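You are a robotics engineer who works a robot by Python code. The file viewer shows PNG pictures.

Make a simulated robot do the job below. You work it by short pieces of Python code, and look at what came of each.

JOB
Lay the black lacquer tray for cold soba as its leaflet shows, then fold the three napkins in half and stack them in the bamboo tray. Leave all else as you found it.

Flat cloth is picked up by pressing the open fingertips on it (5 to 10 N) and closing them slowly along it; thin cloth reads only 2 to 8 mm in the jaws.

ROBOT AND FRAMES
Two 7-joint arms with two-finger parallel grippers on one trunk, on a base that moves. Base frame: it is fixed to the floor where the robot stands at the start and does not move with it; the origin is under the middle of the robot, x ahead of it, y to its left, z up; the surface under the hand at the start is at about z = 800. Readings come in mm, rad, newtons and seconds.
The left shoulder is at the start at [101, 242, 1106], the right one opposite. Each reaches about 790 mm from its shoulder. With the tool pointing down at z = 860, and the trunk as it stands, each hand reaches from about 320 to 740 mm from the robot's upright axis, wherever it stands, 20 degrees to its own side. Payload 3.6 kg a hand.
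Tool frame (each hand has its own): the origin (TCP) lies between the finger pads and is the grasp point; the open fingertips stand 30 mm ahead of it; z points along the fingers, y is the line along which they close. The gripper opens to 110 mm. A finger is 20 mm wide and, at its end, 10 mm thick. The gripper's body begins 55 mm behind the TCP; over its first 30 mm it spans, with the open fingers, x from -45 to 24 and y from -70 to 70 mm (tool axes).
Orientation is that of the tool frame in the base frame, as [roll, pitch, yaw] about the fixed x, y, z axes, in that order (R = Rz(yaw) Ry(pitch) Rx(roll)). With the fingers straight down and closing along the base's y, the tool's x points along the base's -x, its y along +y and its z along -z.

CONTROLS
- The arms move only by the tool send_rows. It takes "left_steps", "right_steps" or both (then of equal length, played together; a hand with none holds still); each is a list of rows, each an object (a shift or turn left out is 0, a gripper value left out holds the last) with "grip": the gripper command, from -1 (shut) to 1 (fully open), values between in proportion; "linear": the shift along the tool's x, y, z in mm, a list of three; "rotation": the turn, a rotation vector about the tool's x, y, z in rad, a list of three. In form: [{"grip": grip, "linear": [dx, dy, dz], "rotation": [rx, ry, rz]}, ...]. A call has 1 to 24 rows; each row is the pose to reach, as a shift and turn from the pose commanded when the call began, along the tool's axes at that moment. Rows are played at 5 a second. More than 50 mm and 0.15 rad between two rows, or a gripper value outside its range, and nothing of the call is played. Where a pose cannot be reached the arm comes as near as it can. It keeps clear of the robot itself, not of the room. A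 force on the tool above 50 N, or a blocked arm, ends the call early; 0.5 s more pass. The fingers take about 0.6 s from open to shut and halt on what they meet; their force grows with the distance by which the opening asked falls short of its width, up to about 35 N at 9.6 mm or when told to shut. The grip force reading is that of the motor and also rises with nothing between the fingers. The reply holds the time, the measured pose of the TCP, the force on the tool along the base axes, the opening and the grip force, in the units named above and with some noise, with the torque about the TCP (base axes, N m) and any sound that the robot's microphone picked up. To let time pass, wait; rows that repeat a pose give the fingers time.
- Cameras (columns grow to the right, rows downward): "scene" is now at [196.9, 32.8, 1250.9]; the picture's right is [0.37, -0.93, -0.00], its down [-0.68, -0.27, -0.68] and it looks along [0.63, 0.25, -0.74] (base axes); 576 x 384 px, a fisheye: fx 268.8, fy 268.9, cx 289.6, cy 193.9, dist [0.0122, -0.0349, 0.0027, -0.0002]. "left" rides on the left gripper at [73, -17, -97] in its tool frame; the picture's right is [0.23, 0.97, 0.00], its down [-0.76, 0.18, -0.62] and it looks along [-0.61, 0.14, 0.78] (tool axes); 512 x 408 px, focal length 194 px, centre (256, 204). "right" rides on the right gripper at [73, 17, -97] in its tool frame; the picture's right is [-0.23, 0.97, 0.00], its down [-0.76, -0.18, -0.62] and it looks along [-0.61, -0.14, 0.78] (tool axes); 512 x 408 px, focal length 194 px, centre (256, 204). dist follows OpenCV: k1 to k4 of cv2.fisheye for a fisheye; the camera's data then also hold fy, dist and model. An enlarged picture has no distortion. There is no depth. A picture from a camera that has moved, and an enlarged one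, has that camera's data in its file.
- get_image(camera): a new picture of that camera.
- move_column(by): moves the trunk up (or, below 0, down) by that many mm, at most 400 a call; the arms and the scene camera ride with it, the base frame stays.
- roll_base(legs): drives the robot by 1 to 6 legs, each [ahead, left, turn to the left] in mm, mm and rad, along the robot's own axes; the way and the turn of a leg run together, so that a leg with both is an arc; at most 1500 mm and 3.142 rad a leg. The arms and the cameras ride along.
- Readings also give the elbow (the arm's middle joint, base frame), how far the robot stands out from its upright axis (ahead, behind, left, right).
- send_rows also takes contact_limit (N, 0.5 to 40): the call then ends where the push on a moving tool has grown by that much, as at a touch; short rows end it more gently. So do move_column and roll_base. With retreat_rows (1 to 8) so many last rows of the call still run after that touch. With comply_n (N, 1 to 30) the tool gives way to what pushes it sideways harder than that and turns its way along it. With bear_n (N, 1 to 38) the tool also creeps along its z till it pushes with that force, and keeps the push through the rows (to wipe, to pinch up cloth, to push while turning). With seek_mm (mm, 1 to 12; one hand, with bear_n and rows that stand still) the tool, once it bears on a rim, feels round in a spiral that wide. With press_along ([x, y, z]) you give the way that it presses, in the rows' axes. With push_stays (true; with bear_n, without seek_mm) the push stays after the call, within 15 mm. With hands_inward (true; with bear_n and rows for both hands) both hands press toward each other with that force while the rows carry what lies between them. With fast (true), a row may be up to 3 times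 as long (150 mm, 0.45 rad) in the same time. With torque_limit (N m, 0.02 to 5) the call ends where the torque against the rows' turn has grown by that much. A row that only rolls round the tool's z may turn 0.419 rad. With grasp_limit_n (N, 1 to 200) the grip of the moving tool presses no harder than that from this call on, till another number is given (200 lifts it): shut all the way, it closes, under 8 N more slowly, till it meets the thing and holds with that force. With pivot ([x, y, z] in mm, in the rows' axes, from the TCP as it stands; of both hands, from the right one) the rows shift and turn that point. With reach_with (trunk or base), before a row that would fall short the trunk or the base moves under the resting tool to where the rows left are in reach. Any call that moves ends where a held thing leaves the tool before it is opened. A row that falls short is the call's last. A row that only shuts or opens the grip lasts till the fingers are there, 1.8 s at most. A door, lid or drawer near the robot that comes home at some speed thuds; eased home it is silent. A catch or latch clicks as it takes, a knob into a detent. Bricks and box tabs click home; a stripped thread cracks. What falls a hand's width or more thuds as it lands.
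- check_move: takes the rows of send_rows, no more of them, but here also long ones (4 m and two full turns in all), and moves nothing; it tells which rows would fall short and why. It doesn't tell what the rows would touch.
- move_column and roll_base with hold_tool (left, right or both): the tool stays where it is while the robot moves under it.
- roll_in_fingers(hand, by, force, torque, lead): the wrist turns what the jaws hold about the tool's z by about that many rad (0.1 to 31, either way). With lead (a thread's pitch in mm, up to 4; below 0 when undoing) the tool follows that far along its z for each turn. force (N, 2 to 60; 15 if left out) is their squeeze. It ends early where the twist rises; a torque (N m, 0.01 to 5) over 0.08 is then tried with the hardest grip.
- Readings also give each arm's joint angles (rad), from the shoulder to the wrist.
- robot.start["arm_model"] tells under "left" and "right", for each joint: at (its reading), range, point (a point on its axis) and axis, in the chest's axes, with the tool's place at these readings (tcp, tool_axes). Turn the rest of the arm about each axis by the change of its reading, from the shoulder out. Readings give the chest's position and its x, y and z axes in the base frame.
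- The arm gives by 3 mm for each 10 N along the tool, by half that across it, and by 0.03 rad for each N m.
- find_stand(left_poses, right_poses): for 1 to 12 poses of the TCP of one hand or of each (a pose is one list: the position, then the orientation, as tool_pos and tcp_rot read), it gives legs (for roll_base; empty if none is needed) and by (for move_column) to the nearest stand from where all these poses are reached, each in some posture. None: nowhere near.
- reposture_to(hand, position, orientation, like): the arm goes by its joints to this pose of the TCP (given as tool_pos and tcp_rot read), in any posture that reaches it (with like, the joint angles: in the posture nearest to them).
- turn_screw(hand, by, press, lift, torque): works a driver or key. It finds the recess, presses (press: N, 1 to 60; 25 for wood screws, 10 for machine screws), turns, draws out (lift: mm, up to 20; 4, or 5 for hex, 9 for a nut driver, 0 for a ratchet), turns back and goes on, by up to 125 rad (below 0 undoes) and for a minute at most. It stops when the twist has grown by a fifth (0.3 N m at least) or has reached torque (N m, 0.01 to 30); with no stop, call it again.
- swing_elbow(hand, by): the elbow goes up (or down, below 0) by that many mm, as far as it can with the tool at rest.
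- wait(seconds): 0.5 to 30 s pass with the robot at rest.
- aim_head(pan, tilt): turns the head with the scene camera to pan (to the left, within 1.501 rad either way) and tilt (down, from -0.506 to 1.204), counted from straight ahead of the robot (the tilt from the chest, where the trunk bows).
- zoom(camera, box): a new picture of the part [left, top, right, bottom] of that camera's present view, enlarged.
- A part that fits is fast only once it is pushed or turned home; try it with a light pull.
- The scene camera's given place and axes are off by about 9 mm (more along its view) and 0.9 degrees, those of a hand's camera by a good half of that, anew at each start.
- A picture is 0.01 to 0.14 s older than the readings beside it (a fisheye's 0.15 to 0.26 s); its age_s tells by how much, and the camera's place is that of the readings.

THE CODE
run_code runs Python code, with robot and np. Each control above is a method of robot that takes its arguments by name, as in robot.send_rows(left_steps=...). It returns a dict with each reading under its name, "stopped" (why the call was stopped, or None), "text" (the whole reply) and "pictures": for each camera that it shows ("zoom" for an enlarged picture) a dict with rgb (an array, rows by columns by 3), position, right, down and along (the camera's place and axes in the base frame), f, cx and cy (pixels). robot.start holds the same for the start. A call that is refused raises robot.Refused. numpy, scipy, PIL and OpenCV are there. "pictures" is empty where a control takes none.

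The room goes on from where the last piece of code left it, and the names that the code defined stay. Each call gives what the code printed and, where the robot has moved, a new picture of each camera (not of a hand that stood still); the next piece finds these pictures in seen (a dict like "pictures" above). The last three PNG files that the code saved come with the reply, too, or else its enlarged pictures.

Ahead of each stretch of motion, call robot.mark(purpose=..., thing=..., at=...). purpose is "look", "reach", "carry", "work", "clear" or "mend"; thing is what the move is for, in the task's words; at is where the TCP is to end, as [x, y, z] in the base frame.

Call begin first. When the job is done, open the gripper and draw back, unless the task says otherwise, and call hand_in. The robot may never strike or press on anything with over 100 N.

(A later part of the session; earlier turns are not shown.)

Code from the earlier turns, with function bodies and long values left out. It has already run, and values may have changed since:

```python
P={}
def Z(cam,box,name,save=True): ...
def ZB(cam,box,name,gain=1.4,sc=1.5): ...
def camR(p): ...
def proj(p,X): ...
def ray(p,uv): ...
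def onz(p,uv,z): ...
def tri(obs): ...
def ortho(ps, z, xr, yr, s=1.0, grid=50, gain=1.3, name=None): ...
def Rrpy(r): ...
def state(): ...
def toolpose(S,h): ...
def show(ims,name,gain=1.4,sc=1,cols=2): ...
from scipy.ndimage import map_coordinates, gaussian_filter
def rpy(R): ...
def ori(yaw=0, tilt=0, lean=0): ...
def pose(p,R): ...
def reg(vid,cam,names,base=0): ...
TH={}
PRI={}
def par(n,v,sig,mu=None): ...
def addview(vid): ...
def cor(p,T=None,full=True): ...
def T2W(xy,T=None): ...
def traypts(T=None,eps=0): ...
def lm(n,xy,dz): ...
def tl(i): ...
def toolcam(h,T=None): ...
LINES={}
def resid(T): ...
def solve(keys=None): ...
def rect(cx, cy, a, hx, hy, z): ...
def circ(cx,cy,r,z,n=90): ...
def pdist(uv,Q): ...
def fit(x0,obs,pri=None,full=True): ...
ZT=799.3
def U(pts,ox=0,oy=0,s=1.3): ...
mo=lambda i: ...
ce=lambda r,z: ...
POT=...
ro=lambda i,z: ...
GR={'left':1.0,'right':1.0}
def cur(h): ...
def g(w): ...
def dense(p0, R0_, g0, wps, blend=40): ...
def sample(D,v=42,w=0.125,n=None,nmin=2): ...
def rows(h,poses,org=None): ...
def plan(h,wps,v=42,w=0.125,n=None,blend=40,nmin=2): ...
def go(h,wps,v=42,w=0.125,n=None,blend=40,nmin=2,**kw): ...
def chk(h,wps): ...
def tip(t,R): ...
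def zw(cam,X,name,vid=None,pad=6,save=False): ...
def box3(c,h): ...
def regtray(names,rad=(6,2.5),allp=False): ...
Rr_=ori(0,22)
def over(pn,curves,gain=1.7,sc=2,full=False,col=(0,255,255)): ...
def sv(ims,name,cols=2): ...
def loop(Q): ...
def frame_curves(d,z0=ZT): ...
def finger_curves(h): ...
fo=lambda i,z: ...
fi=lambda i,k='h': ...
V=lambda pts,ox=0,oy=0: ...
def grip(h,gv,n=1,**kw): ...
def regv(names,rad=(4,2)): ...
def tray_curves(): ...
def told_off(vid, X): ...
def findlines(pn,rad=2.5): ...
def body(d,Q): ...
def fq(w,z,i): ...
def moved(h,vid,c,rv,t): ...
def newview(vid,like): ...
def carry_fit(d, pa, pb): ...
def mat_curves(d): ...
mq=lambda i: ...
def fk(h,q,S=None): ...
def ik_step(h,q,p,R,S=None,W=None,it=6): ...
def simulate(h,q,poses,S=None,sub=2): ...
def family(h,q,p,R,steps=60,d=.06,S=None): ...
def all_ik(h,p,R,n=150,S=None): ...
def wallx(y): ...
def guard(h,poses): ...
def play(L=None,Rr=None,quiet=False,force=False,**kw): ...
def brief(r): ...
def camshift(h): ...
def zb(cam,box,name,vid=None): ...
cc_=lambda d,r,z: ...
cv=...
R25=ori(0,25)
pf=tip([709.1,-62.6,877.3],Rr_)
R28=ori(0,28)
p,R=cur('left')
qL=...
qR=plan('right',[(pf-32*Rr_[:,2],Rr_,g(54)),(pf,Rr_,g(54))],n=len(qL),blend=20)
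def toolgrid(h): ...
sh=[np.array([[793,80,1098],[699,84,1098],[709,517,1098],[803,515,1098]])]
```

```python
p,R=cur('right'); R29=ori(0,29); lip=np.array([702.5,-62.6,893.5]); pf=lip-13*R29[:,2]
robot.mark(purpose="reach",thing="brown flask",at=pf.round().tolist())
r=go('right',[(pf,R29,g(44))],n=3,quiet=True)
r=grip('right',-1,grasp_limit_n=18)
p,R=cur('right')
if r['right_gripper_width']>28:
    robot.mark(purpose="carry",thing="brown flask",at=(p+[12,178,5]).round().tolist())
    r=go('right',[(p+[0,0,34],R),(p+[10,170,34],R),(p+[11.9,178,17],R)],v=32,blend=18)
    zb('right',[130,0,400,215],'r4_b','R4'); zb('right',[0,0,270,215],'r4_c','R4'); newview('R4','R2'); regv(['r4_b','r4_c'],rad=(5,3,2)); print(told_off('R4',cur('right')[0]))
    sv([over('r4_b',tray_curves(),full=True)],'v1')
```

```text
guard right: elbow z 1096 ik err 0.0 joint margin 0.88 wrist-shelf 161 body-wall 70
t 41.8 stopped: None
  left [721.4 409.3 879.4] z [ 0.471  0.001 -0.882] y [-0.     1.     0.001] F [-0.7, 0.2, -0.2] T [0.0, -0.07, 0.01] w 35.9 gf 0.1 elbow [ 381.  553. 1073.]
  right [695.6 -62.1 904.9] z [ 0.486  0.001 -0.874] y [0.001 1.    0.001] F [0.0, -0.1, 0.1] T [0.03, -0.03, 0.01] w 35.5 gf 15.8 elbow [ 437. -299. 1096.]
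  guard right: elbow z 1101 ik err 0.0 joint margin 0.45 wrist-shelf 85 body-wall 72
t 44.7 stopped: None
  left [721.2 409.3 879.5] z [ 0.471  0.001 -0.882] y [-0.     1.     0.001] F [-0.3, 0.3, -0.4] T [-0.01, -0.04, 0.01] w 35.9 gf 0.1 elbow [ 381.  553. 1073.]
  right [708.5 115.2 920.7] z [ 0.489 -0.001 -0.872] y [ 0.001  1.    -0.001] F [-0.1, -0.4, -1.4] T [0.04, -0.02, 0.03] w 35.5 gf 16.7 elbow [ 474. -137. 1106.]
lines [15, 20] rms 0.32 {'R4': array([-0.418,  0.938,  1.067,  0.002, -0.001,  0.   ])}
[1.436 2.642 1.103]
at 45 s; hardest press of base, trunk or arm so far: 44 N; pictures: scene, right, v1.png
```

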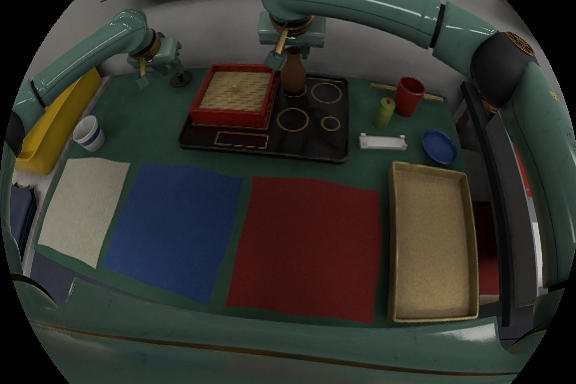

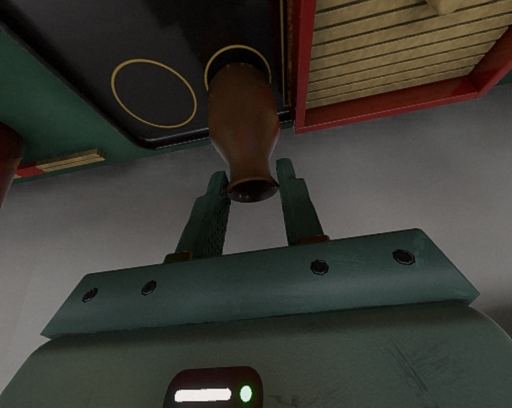

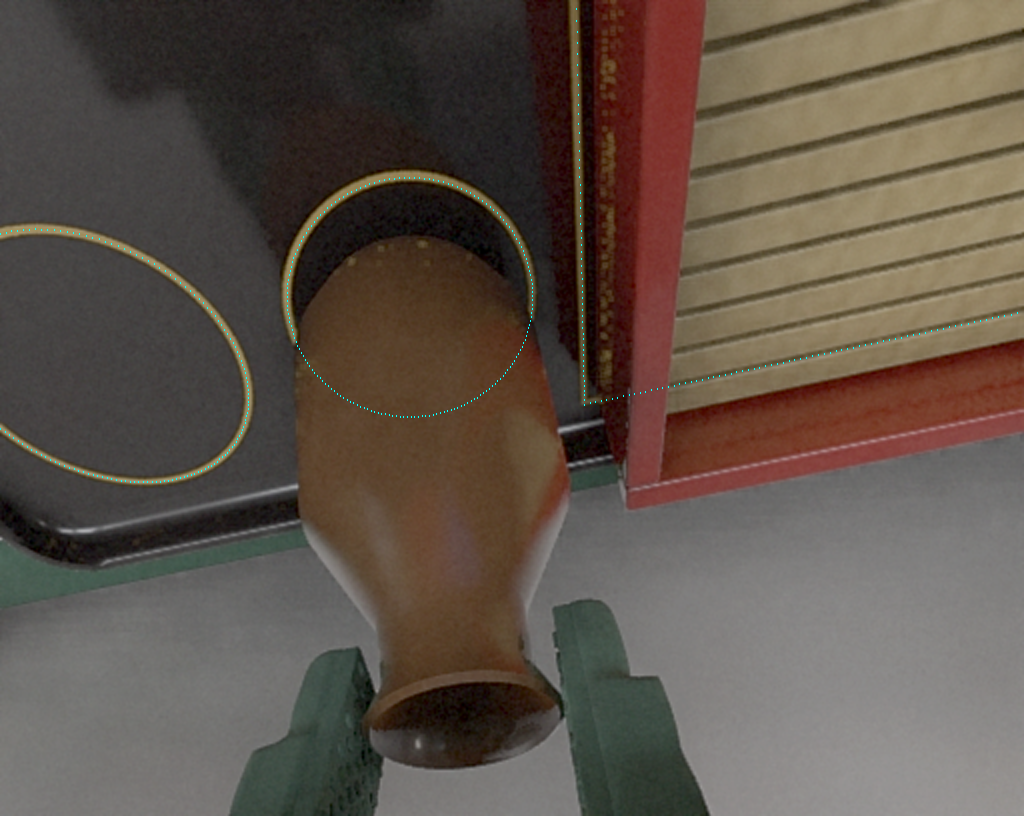

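```python
cb=lambda r,z:(lambda d:body(dict(d,a=0),circ(0,0,r,z)))
D=fit(dict(x=716,y=117,z=815,rx=0,ry=0),[('r4_b',cb(18.0,96.8),V([(363,722),(565,712),(450,768),(470,670)])),('r4_b',cb(23.8,0),V([(415,236),(370,247),(460,247)]))],pri=dict(z=(815,1),rx=(0,15),ry=(0,15)))
TG={k:T2W(TH['traym'][i:i+2]) for k,i in dict(rest=2,flask=6,pot=9,cup=12,shaker=15).items()}; print(TG)
dl=TG['flask']-[D['x'],D['y'],D['z']]; print(dl)
def setdown(h,dl,rv=(0,0,0),c=None,vid=None,lim=2.5,over_=4,thing=''):
    p,R=cur(h); p1,R1=moved(h,vid,p if c is None else c,rv,dl); H=-dl[2]
    dz=[z for z in (45,40,35,30,25,20,15,10,6,3,1,-1,-3,-5,-7) if z<H-2.5 and z>=-over_-1]
    robot.mark(purpose="carry",thing=thing,at=p1.round().tolist()); print('aim',p1)
    return play(**{'L' if h=='left' else 'Rr':[(p1+[0,0,z],R1,GR[h]) for z in dz]},contact_limit=lim)
if np.abs(dl[:2]).max()<5: r=setdown('right',dl,thing="brown flask",lim=3)
```

```text
{'x': 716.7, 'y': 117.4, 'z': 814.8, 'rx': -8.7, 'ry': -8.3} rms 0.39
{'rest': array([559.019, 210.035, 803.64 ]), 'flask': array([716.713, 117.455, 803.64 ]), 'pot': array([711.666,  41.612, 803.64 ]), 'cup': array([620.246, 111.408, 803.64 ]), 'shaker': array([617.061,  32.28 , 803.64 ])}
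[  0.001   0.078 -11.21 ]
aim [708.501 115.278 909.49 ]
  guard right: elbow z 1097 ik err 0.0 joint margin 0.44 wrist-shelf 84 body-wall 71
t 46.4 stopped: stopped in row 6 (right hand): the force on the tool changed by as much as was asked; the commanded pose now lies on the row's line, as far along as the tool got
  left [721.1 409.1 879.5] z [ 0.471  0.001 -0.882] y [-0.     1.     0.001] F [-0.4, 0.3, -0.5] T [0.0, -0.05, 0.01] w 35.9 gf 0.0 elbow [ 381.  553. 1073.]
  right [707.7 115.1 910.3] z [ 0.489 -0.001 -0.872] y [ 0.001  1.    -0.001] F [0.2, -0.2, -0.4] T [0.01, 0.02, 0.01] w 35.5 gf 16.1 elbow [ 474. -137. 1100.]
at 46 s; hardest press of base, trunk or arm so far: 44 N; pictures: scene, right
```

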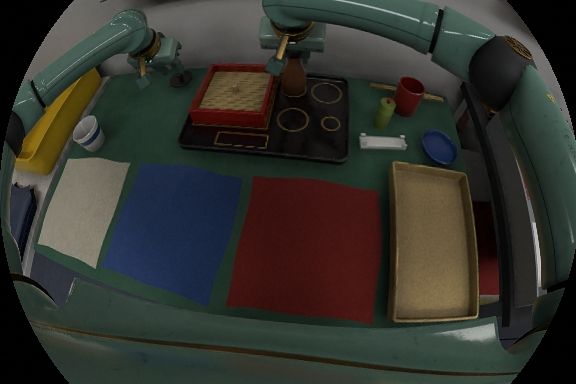

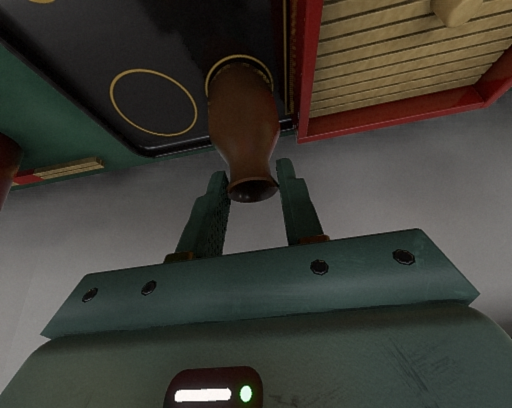

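```python
p,R=cur('right')
robot.mark(purpose="clear",thing="brown flask",at=(p-48*R[:,2]).round().tolist())
r=play(Rr=[(p,R,g(44)),(p,R,g(52))],quiet=True)
off=np.array([2.3,2.0,2.4]); R25=ori(0,25); pp=tip(np.array([696.4+5.5,-141.5,799.3+53])-off,R25)
robot.mark(purpose="reach",thing="red pot",at=pp.round().tolist())
p,R=cur('right')
r=go('right',[(p-55*R[:,2],R,g(56)),(pp-62*R25[:,2]+[0,8,0],R25,g(82)),(pp-30*R25[:,2],R25,g(82)),(pp,R25,g(80))],v=36,blend=22)
zb('right',[140,40,390,239],'r5_b','R5'); newview('R5','R2')
sv([over('r5_b',cv,full=True)],'v1')
```

```text
guard right: elbow z 1100 ik err 0.0 joint margin 0.45 wrist-shelf 86 body-wall 72
  guard right: elbow z 1081 ik err 0.0 joint margin 0.46 wrist-shelf 91 body-wall 78
t 50.2 stopped: None
  left [721.1 409.2 879.7] z [ 0.471  0.001 -0.882] y [-0.     1.     0.001] F [-0.4, 0.2, -0.5] T [0.0, -0.05, 0.01] w 35.9 gf 0.1 elbow [ 381.  553. 1073.]
  right [ 687.  -143.9  877.4] z [ 0.422  0.001 -0.906] y [-0.001  1.     0.   ] F [-0.3, -0.4, -0.2] T [0.05, -0.04, 0.03] w 80.7 gf 0.0 elbow [ 403. -348. 1082.]
at 50 s; hardest press of base, trunk or arm so far: 44 N; pictures: scene, right, v1.png
```

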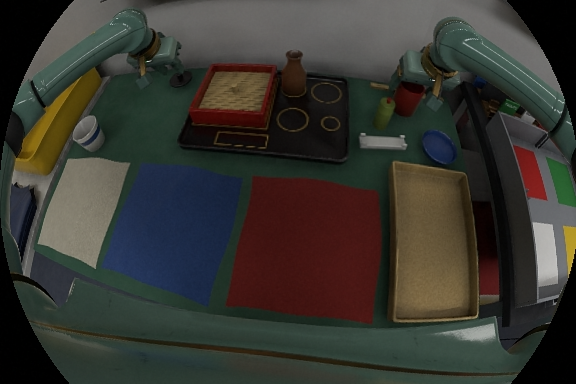

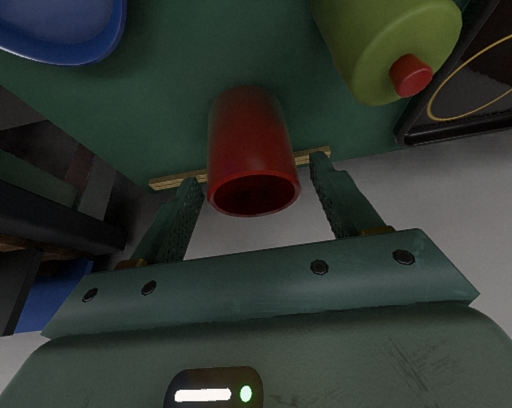

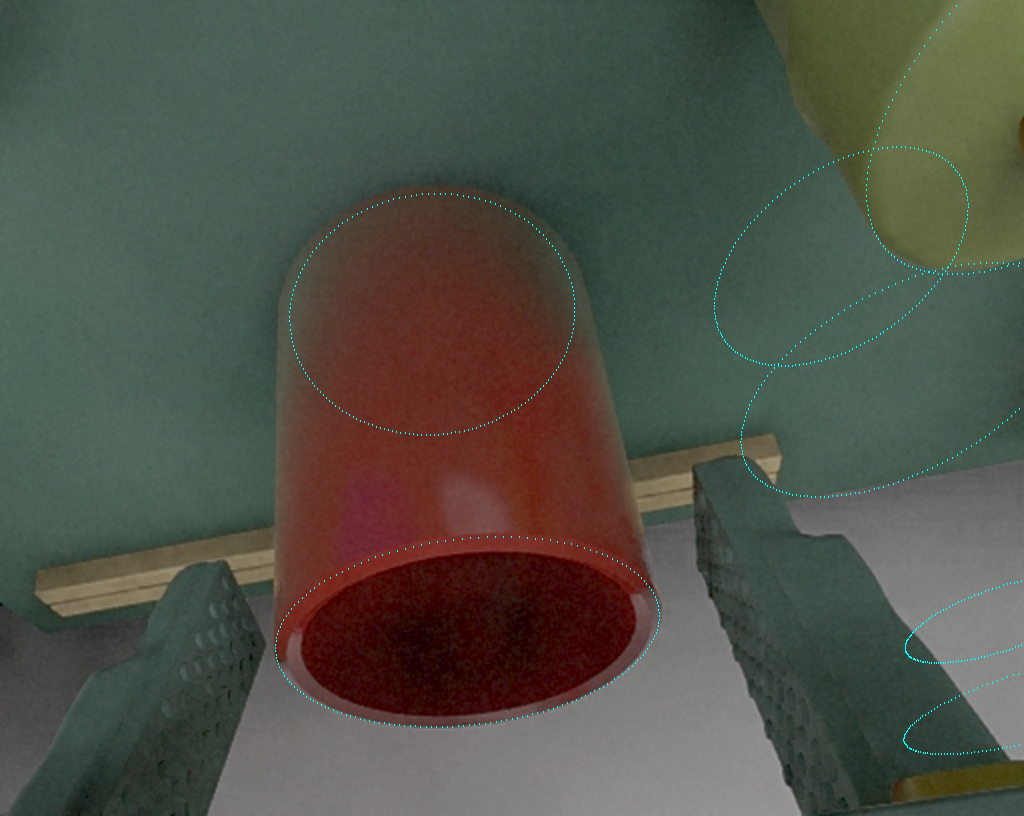

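```python
r=grip('right',-1,grasp_limit_n=18)
p,R=cur('right')
if r['right_gripper_width']>55:
    robot.mark(purpose="carry",thing="red pot",at=(p+[15.5,182.5,5]).round().tolist())
    r=go('right',[(p+[2,0,34],R),(p+[14,174,34],R),(p+[15.8,182.5,17],R)],v=32,blend=18)
    zb('right',[130,0,400,215],'r6_b','R6'); zb('right',[242,0,512,215],'r6_c','R6'); newview('R6','R4'); regv(['r6_b','r6_c'],rad=(4,3,2)); print(told_off('R6',cur('right')[0]))
    POT['rb']=30.4
    D=carry_fit(dict(x=696.4,y=-141.5,z=ZT,rx=0,ry=0,a=0),'r5_b','r6_b'); print(D)
    sv([over('r6_b',tray_curves()+[body(D,circ(0,0,30.7,74.4)),body(D,circ(0,0,30.4,0))],full=True)],'v1')
```

```text
t 51.5 stopped: None
  left [721.  409.2 879.6] z [ 0.471  0.001 -0.882] y [-0.     1.     0.001] F [-0.4, 0.2, -0.5] T [0.01, -0.05, 0.02] w 35.9 gf 0.0 elbow [ 381.  553. 1073.]
  right [ 686.8 -143.6  877.5] z [ 0.424 -0.001 -0.906] y [-0.001  1.    -0.001] F [0.8, -0.2, 1.4] T [0.0, -0.08, 0.03] w 61.2 gf 16.5 elbow [ 403. -348. 1082.]
  guard right: elbow z 1087 ik err 0.0 joint margin 0.67 wrist-shelf 88 body-wall 69
t 53.7 stopped: None
  left [721.2 409.1 879.6] z [ 0.471  0.001 -0.882] y [-0.     1.     0.001] F [-0.3, 0.4, -0.6] T [-0.01, -0.05, 0.01] w 35.9 gf 0.0 elbow [ 381.  553. 1073.]
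  right [703.   38.7 894.5] z [ 0.424 -0.002 -0.906] y [ 0.001  1.    -0.001] F [0.0, -0.3, -0.7] T [0.03, 0.01, 0.03] w 61.2 gf 16.0 elbow [ 469. -206. 1090.]
lines [2, 1] rms 0.36 {'R6': array([-0.,  0.,  0., -0.,  0.,  0.])}
[1.861 1.55  0.   ]
{'x': np.float64(712.3373407952847), 'y': np.float64(40.85749369631192), 'z': np.float64(813.9030714493224), 'rx': np.float64(-3.6797003684201868), 'ry': np.float64(0.28600102913922676), 'a': np.float64(0.0016620448350107271)}
at 54 s; hardest press of base, trunk or arm so far: 44 N; pictures: scene, right, v1.png
```

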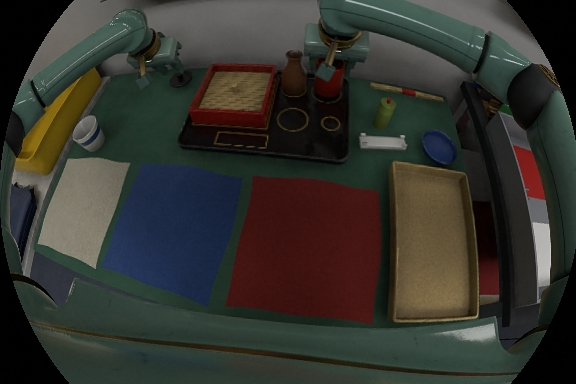

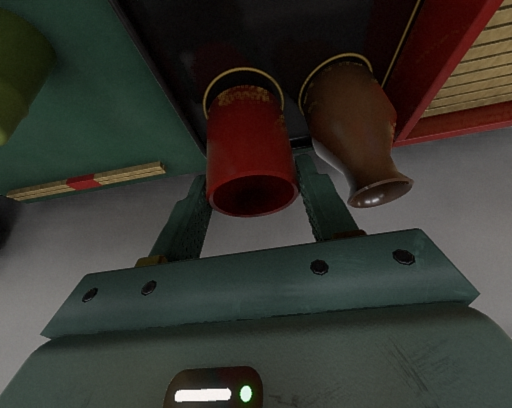

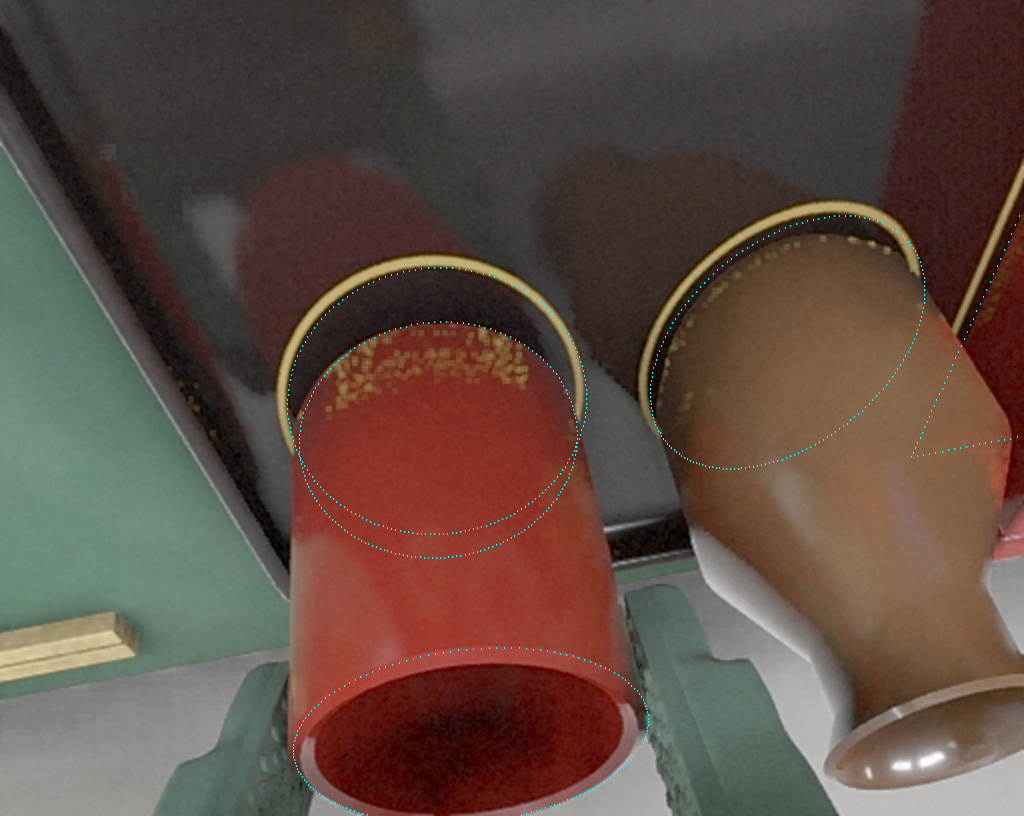

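```python
import inspect
def findlines(pn,rad=2.5):
    p=cor(P[pn]); X=traypts(); X2=traypts(eps=1e-3); uv=proj(p,X); tg=proj(p,X2)-uv; tg/=np.linalg.norm(tg,axis=1)[:,None]+1e-12; n=np.c_[-tg[:,1],tg[:,0]]
    t3=X2-X; t3/=np.linalg.norm(t3,axis=1)[:,None]; K=np.abs(((proj(p,X+np.c_[-t3[:,1],t3[:,0],0*t3[:,0]])-uv)*n).sum(1))
    im=p['rgb'].astype(float); gg=gaussian_filter(np.minimum(im[...,0],im[...,1])-im[...,2],0.7); G=gaussian_filter(im[...,1],0.7)/(gaussian_filter(im[...,0],0.7)+1); h,w=gg.shape; out=[]
    top=np.percentile(gg,99.7)
    for i in range(len(X)):
        k=K[i]; R_=max(3.5,(rad+1.5)*k)
        if not(R_<uv[i,0]<w-R_ and R_<uv[i,1]<h-R_): continue
        s=np.arange(-R_,R_,.25); q=uv[i]+s[:,None]*n[i]-.5; v=map_coordinates(gg,[q[:,1],q[:,0]],order=1); j=v.argmax(); Gs=map_coordinates(G,[q[:,1],q[:,0]],order=1)
        if v[j]<max(14,.5*top) or max(v[0],v[-1])>0.35*v[j] or not .7<Gs[j]<.97: continue
        wv=np.clip(v-v[j]*.5,0,None)
        if not .7*k<(wv>0).sum()*.25<2.6*k+2.5: continue
        out.append((i,*(uv[i]+n[i]*(wv@s/wv.sum())),*n[i],max(0.3,0.25*k)))
    LINES[pn]=np.array(out); return len(out)
newview('R6','R2'); PRI['v_R6']=(TH['v_R2']*.5+TH['v_R4']*.5,np.array([1,1,1,.003,.003,.003])); regv(['r6_b','r6_c'],rad=(3,2,2)); print(told_off('R6',cur('right')[0]))
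D=carry_fit(dict(x=696.4,y=-141.5,z=ZT,rx=0,ry=0,a=0),'r5_b','r6_b'); print(D)
sv([over('r6_b',tray_curves()+[body(D,circ(0,0,30.7,74.4)),body(D,circ(0,0,30.4,0))],full=True)],'v1')
```

```text
lines [23, 19] rms 0.32 {'R6': array([ 0.133,  0.75 ,  1.877,  0.005, -0.002, -0.002])}
[2.068 2.34  2.007]
{'x': np.float64(712.7174432481993), 'y': np.float64(42.046530660134074), 'z': np.float64(815.9298187686318), 'rx': np.float64(1.4851793544301317), 'ry': np.float64(-1.8398732151327923), 'a': np.float64(-0.0006574745325696879)}
at 54 s; hardest press of base, trunk or arm so far: 44 N; pictures: v1.png
```

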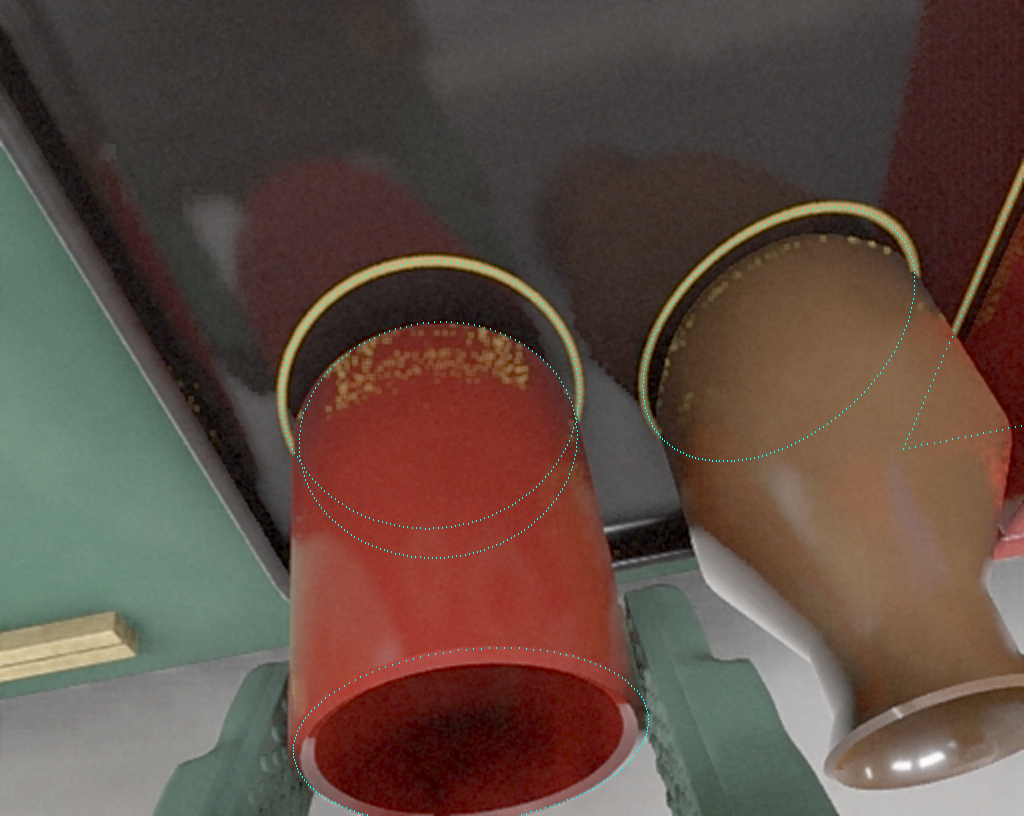

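```python
r=setdown('right',np.array([-0.8,-0.4,-12.3]),thing="red pot",lim=3)
zb('left',[190,85,325,193],'l8_lid','L8'); zb('left',[40,0,310,215],'l8_c','L8'); newview('L8','L7')
sv([over('l8_lid',[circ(751.3,413.4,31.9,ZT+8),circ(751.3,413.4,7,ZT+25)],full=True,gain=2.2)],'v1')
print(told_off('L8',np.array([750,413,810.])))
```

```text
aim [702.2  38.3 882.2]
  guard right: elbow z 1080 ik err 0.0 joint margin 0.67 wrist-shelf 90 body-wall 70
t 55.3 stopped: stopped in row 5 (right hand): the force on the tool changed by as much as was asked; the commanded pose now lies on the row's line, as far along as the tool got
  left [721.1 409.2 879.5] z [ 0.471  0.001 -0.882] y [-0.     1.     0.001] F [-0.3, 0.4, -0.5] T [-0.01, -0.04, 0.0] w 35.9 gf 0.1 elbow [ 381.  553. 1073.]
  right [702.1  38.9 882.8] z [ 0.424 -0.002 -0.906] y [ 0.001  1.    -0.001] F [0.0, 0.2, 0.3] T [-0.04, 0.06, -0.01] w 61.2 gf 16.0 elbow [ 469. -206. 1083.]
[ 0.216  2.669 -6.044]
at 55 s; hardest press of base, trunk or arm so far: 44 N; pictures: scene, right, v1.png
```

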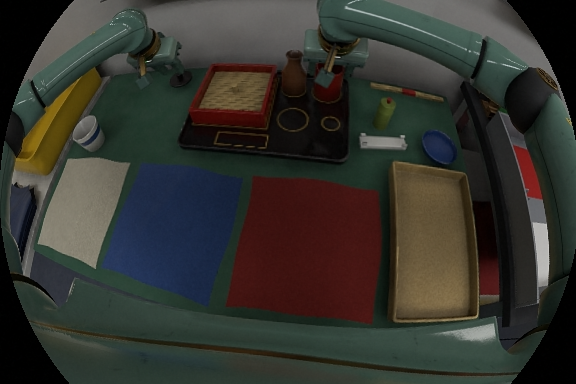

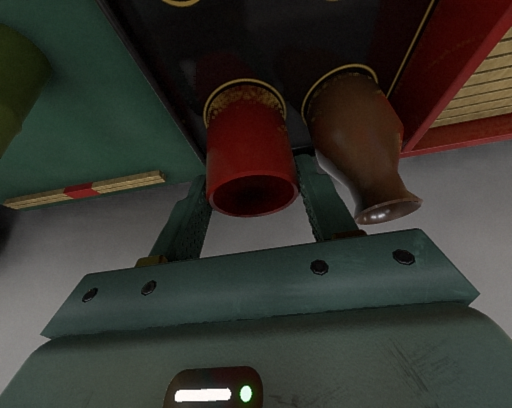

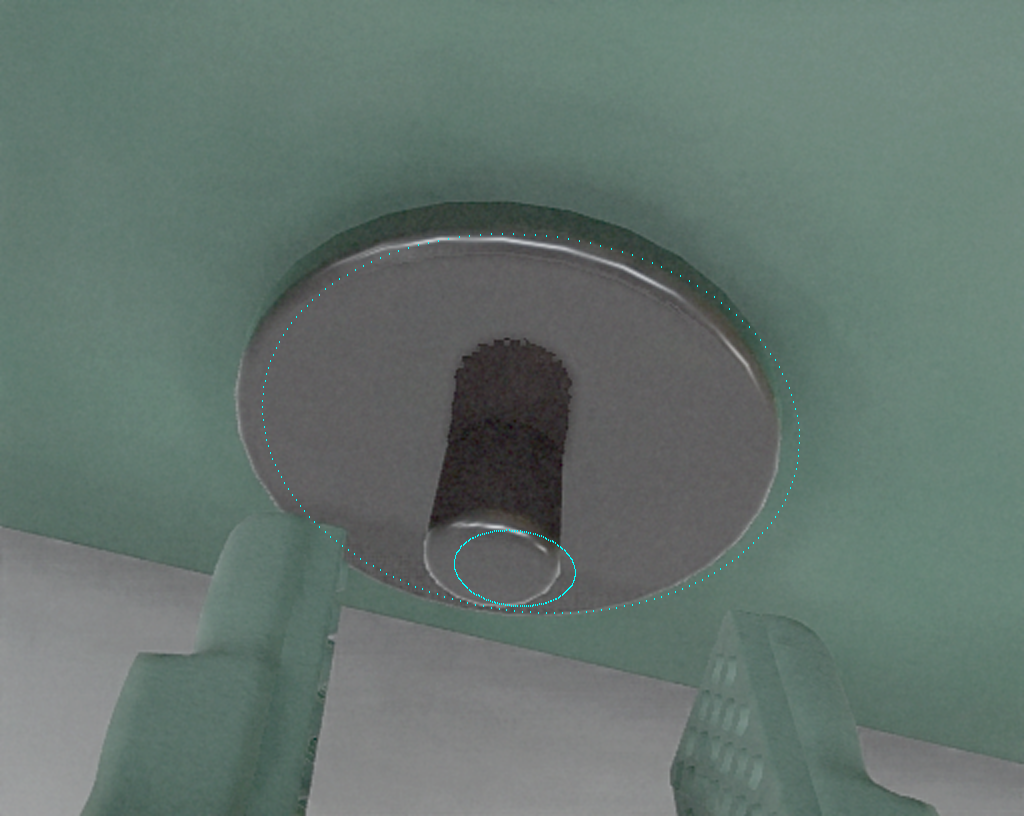

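```python
cz=lambda r,z:(lambda d:circ(d['x'],d['y'],d.get(r,r),d['z']+d.get(z,z)))
L8=fit(dict(x=751,y=410,z=813,r=32,hk=18,rk=7.7,t=4),[('l8_lid',cz('r',0),V([(236,395),(780,430),(560,613),(350,572),(500,234),(700,572)])),('l8_lid',cz('rk','hk'),V([(424,555),(560,568),(492,606),(492,520)])),('l8_lid',lambda d:circ(d['x'],d['y'],d['r'],d['z']-d['t']),V([(480,202)])),('l8_lid',cz('rk',0),V([(505,420)]))],pri=dict(r=(32,.3),z=(813,2)),full=False)
p,R=cur('right')
robot.mark(purpose="clear",thing="red pot",at=[600,-170,960])
r=play(Rr=[(p,R,g(67)),(p,R,g(71))],quiet=True)
pl=tip([L8['x']+3.5,L8['y'],L8['z']+6.2],R28); print(pl)
robot.mark(purpose="reach",thing="black lid",at=pl.round().tolist())
p,R=cur('right')
qR=plan('right',[(p-52*R[:,2],R,g(71)),([625,-60,965],ori(0,15),g(60)),([590,-175,960],ori(0,10),g(55))],v=38,blend=25)
qL=plan('left',[(pl-18*R28[:,2],R28,g(32)),(pl,R28,g(30))],n=len(qR),blend=10)
r=play(qL,qR)
zb('left',[170,90,350,233],'l9_lid','L9')
sv([over('l9_lid',[cz('r',0)(L8),cz('rk','hk')(L8),cz('rk',0)(L8)],gain=2.2)],'v1')
```

```text
{'x': 750.6, 'y': 407.9, 'z': 815.0, 'r': 32.2, 'hk': 15.6, 'rk': 7.8, 't': 4.6} rms 1.38
  guard right: elbow z 1083 ik err 0.0 joint margin 0.67 wrist-shelf 92 body-wall 70
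[739.98  407.909 847.718]
  guard left: elbow z 1057 ik err 0.0 joint margin 1.03 wrist-shelf 85 body-wall 48
  guard right: elbow z 1090 ik err 0.0 joint margin 0.62 wrist-shelf 93 body-wall 75
t 59.0 stopped: None
  left [739.9 407.5 848.3] z [ 0.47  -0.    -0.883] y [0.001 1.    0.   ] F [-0.1, -0.1, 1.3] T [0.01, -0.05, 0.02] w 29.6 gf 0.0 elbow [ 394.  536. 1057.]
  right [ 590.2 -176.4  960.2] z [ 0.177  0.005 -0.984] y [-0.004  1.     0.005] F [0.2, 0.1, 0.0] T [-0.01, 0.03, 0.01] w 54.2 gf 0.1 elbow [ 361. -391. 1128.]
at 59 s; hardest press of base, trunk or arm so far: 44 N; pictures: scene, right, left, v1.png
```

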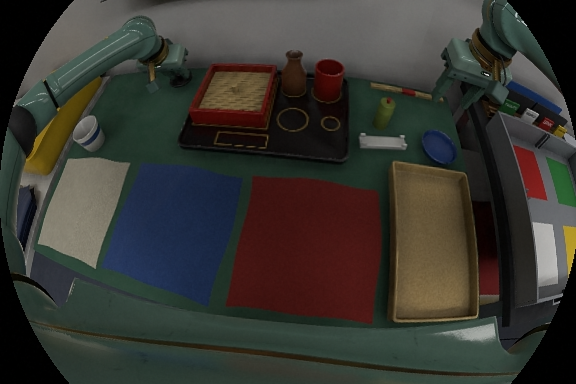

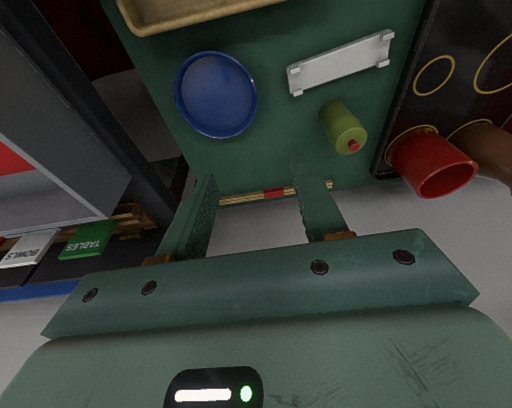

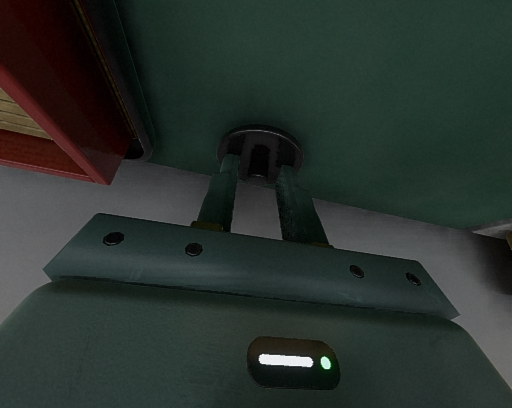

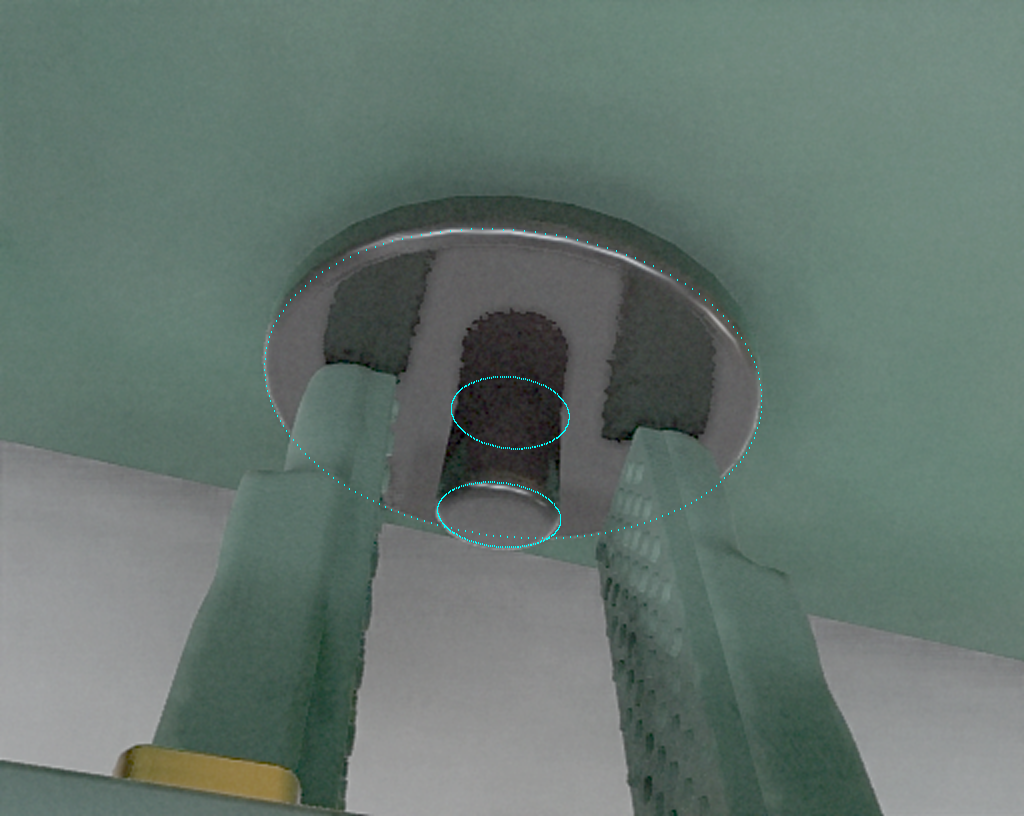

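```python
p,R=cur('left')
r=play(L=[(p+[0,0.3,0.8],R,g(22)),(p+[0,0.3,0.8],R,-1)]+[(p+[0,0.3,0.8],R,-1)]*3,grasp_limit_n=22)
p,R=cur('left')
if r['left_gripper_width']>10 and r['left_grip_force']>12:
    # told lid top is L8; the pot's middle in true coordinates
    dl=np.array([711.8-751.3,41.7-413.4-1.5,0])
    robot.mark(purpose="carry",thing="black lid",at=(p+dl+[0,0,75]).round().tolist())
    r=go('left',[(p+[-12,0,60],R),([640,290,945],R),([640,70,950],R),(p+dl+[0,0,95],R)],v=40,blend=45)
    zb('left',[170,90,350,233],'l10_lid','L10'); zb('left',[100,0,400,239],'l10_c','L10'); newview('L10','L7'); PRI['v_L10']=(TH['v_L7'].copy(),np.array([2,2,2,.006,.006,.006]))
    regv(['l10_c'],rad=(5,3,2)); print(told_off('L10',cur('left')[0]))
    sv([over('l10_c',tray_curves()+[circ(711.8,41.7,30.7,878),circ(716.6,117.4,18,900.4)],full=True,gain=2)],'v1')
```

```text
guard left: elbow z 1057 ik err 0.0 joint margin 1.04 wrist-shelf 90 body-wall 48
t 60.8 stopped: None
  left [740.3 408.2 848.9] z [ 0.474  0.001 -0.88 ] y [0.001 1.    0.001] F [-0.4, 0.4, -0.5] T [-0.01, -0.05, 0.0] w 14.0 gf 19.6 elbow [ 393.  537. 1057.]
  right [ 590.4 -176.2  960.2] z [ 0.177  0.005 -0.984] y [-0.004  1.     0.005] F [0.6, 0.1, -0.1] T [-0.02, 0.07, 0.01] w 54.2 gf 0.0 elbow [ 361. -391. 1128.]
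  guard left: elbow z 1063 ik err 0.0 joint margin 0.35 wrist-shelf 74 body-wall 51
t 64.2 stopped: None
  left [701.1  34.7 944.5] z [ 0.468 -0.002 -0.884] y [ 0.001  1.    -0.001] F [-0.4, 0.3, -0.7] T [0.0, -0.05, 0.01] w 14.0 gf 18.4 elbow [ 471.  288. 1111.]
  right [ 590.4 -176.3  960.2] z [ 0.177  0.005 -0.984] y [-0.004  1.     0.005] F [0.3, 0.2, -0.1] T [-0.03, 0.04, 0.0] w 54.2 gf 0.1 elbow [ 361. -391. 1128.]
lines [18] rms 0.33 {'L10': array([ 0.754,  0.3  , -4.447, -0.003,  0.006,  0.009])}
[ 2.147  2.601 -5.112]
at 64 s; hardest press of base, trunk or arm so far: 44 N; pictures: scene, left, v1.png
```

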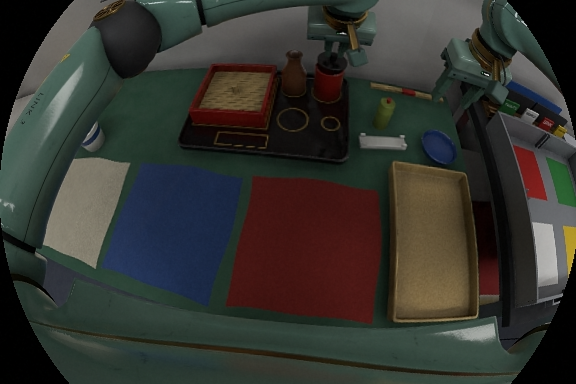

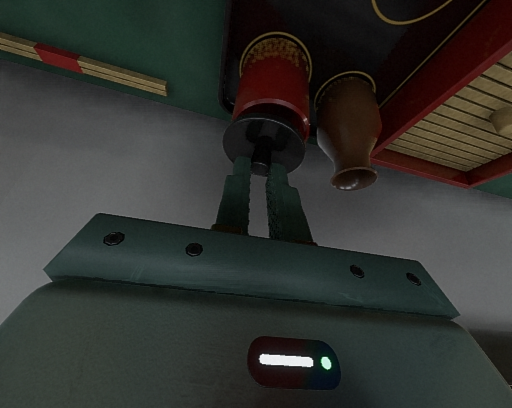

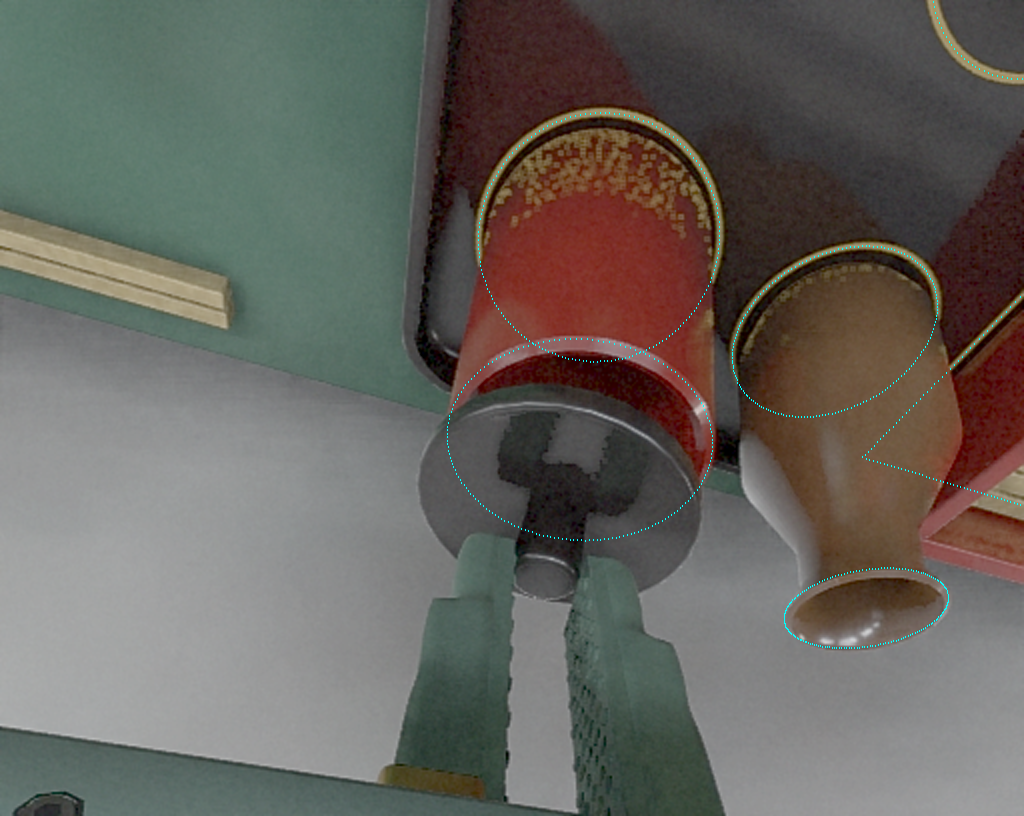

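```python
zw('scene',box3([712,41,900],[40,40,35]),'i_lid','I'); zw('scene',box3([600,120,804],[60,130,0]),'i_tray','I'); regv(['i_tray'],rad=(2,))
zb('right',[360,100,512,221],'r7_lid','R7'); zb('right',[300,0,512,169],'r7_c','R7'); newview('R7','R2'); regv(['r7_c'],rad=(4,2))
sv([over('l10_lid',[],gain=2.2,sc=1.5),over('i_lid',[circ(711.8,41.7,30.7,878)],full=True,gain=2.2,sc=1.5)],'v1')
```

```text
lines [102] rms 0.33 {'I': array([-0.863, -0.908, -0.134, -0.001, -0.   , -0.   ])}
lines [48] rms 0.32 {'R7': array([ 0.439, -0.437,  1.564,  0.002, -0.005, -0.002])}
at 64 s; hardest press of base, trunk or arm so far: 44 N; pictures: v1.png
```

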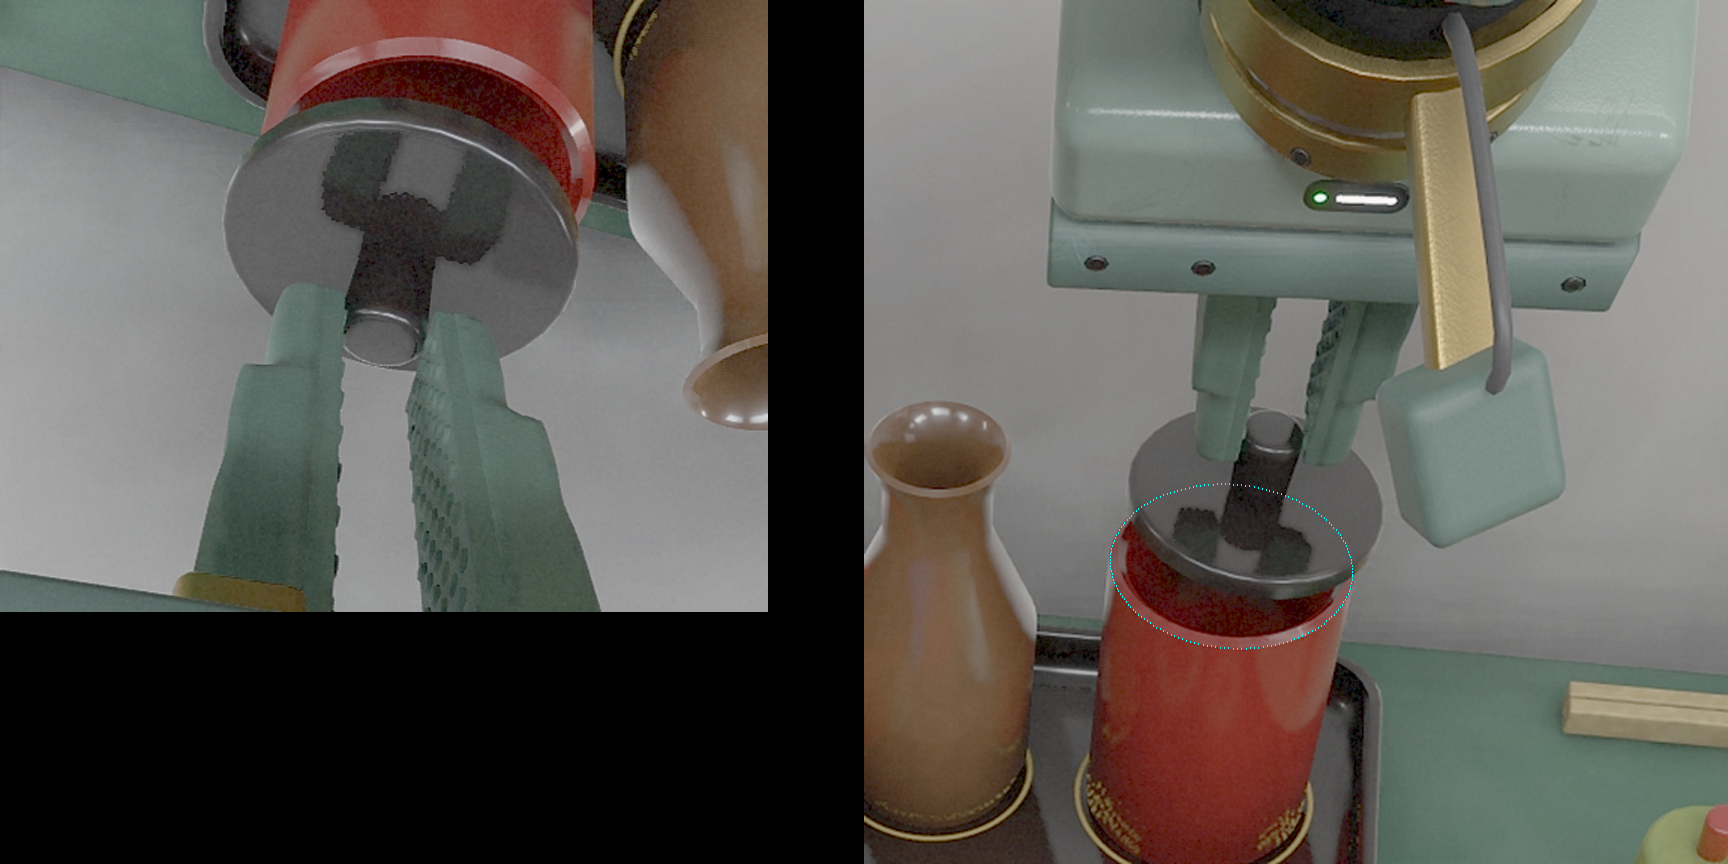

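```python
W=lambda pts,ox=0,oy=0:U(pts,ox,oy,1.5)
cb=lambda r,z:(lambda d:body(dict(d,a=0),circ(0,0,d.get(r,r),d.get(z,z))))
D=fit(dict(x=713,y=38,z=900,rx=0,ry=0,r=32,hk=16,t=-4.6),[('l10_lid',cb('r',0),W([(223,220),(580,262),(500,357),(400,371),(275,318),(390,118)])),('l10_lid',cb('r','t'),W([(380,97)])),('l10_lid',cb(7.6,'hk'),W([(342,335),(425,340),(385,367),(385,310)])),
('i_lid',cb('r',0),W([(1129,480),(1383,513),(1195,411),(1355,447),(1275,584)],864)),('i_lid',cb('r','t'),W([(1280,599)],864)),('i_lid',cb(7.6,'hk'),W([(1245,430),(1303,435),(1273,409),(1272,455)],864))],pri=dict(r=(32,.3),hk=(16,1),t=(-4.6,.5)))
cvs=[cb('r',0)(D),cb('r','t')(D),cb(7.6,'hk')(D),circ(711.8,41.7,30.7,878)]
sv([over('l10_lid',cvs,gain=2.2,sc=1.2,full=True),over('i_lid',cvs,full=True,gain=2.2,sc=1.2),over('r7_lid',cvs,full=True,gain=2.2,sc=1.2)],'v1')
```

```text
{'x': 712.0, 'y': 38.4, 'z': 897.6, 'rx': 69.3, 'ry': -19.5, 'r': 31.5, 'hk': 15.9, 't': -4.3} rms 1.16
at 64 s; hardest press of base, trunk or arm so far: 44 N; pictures: v1.png
```

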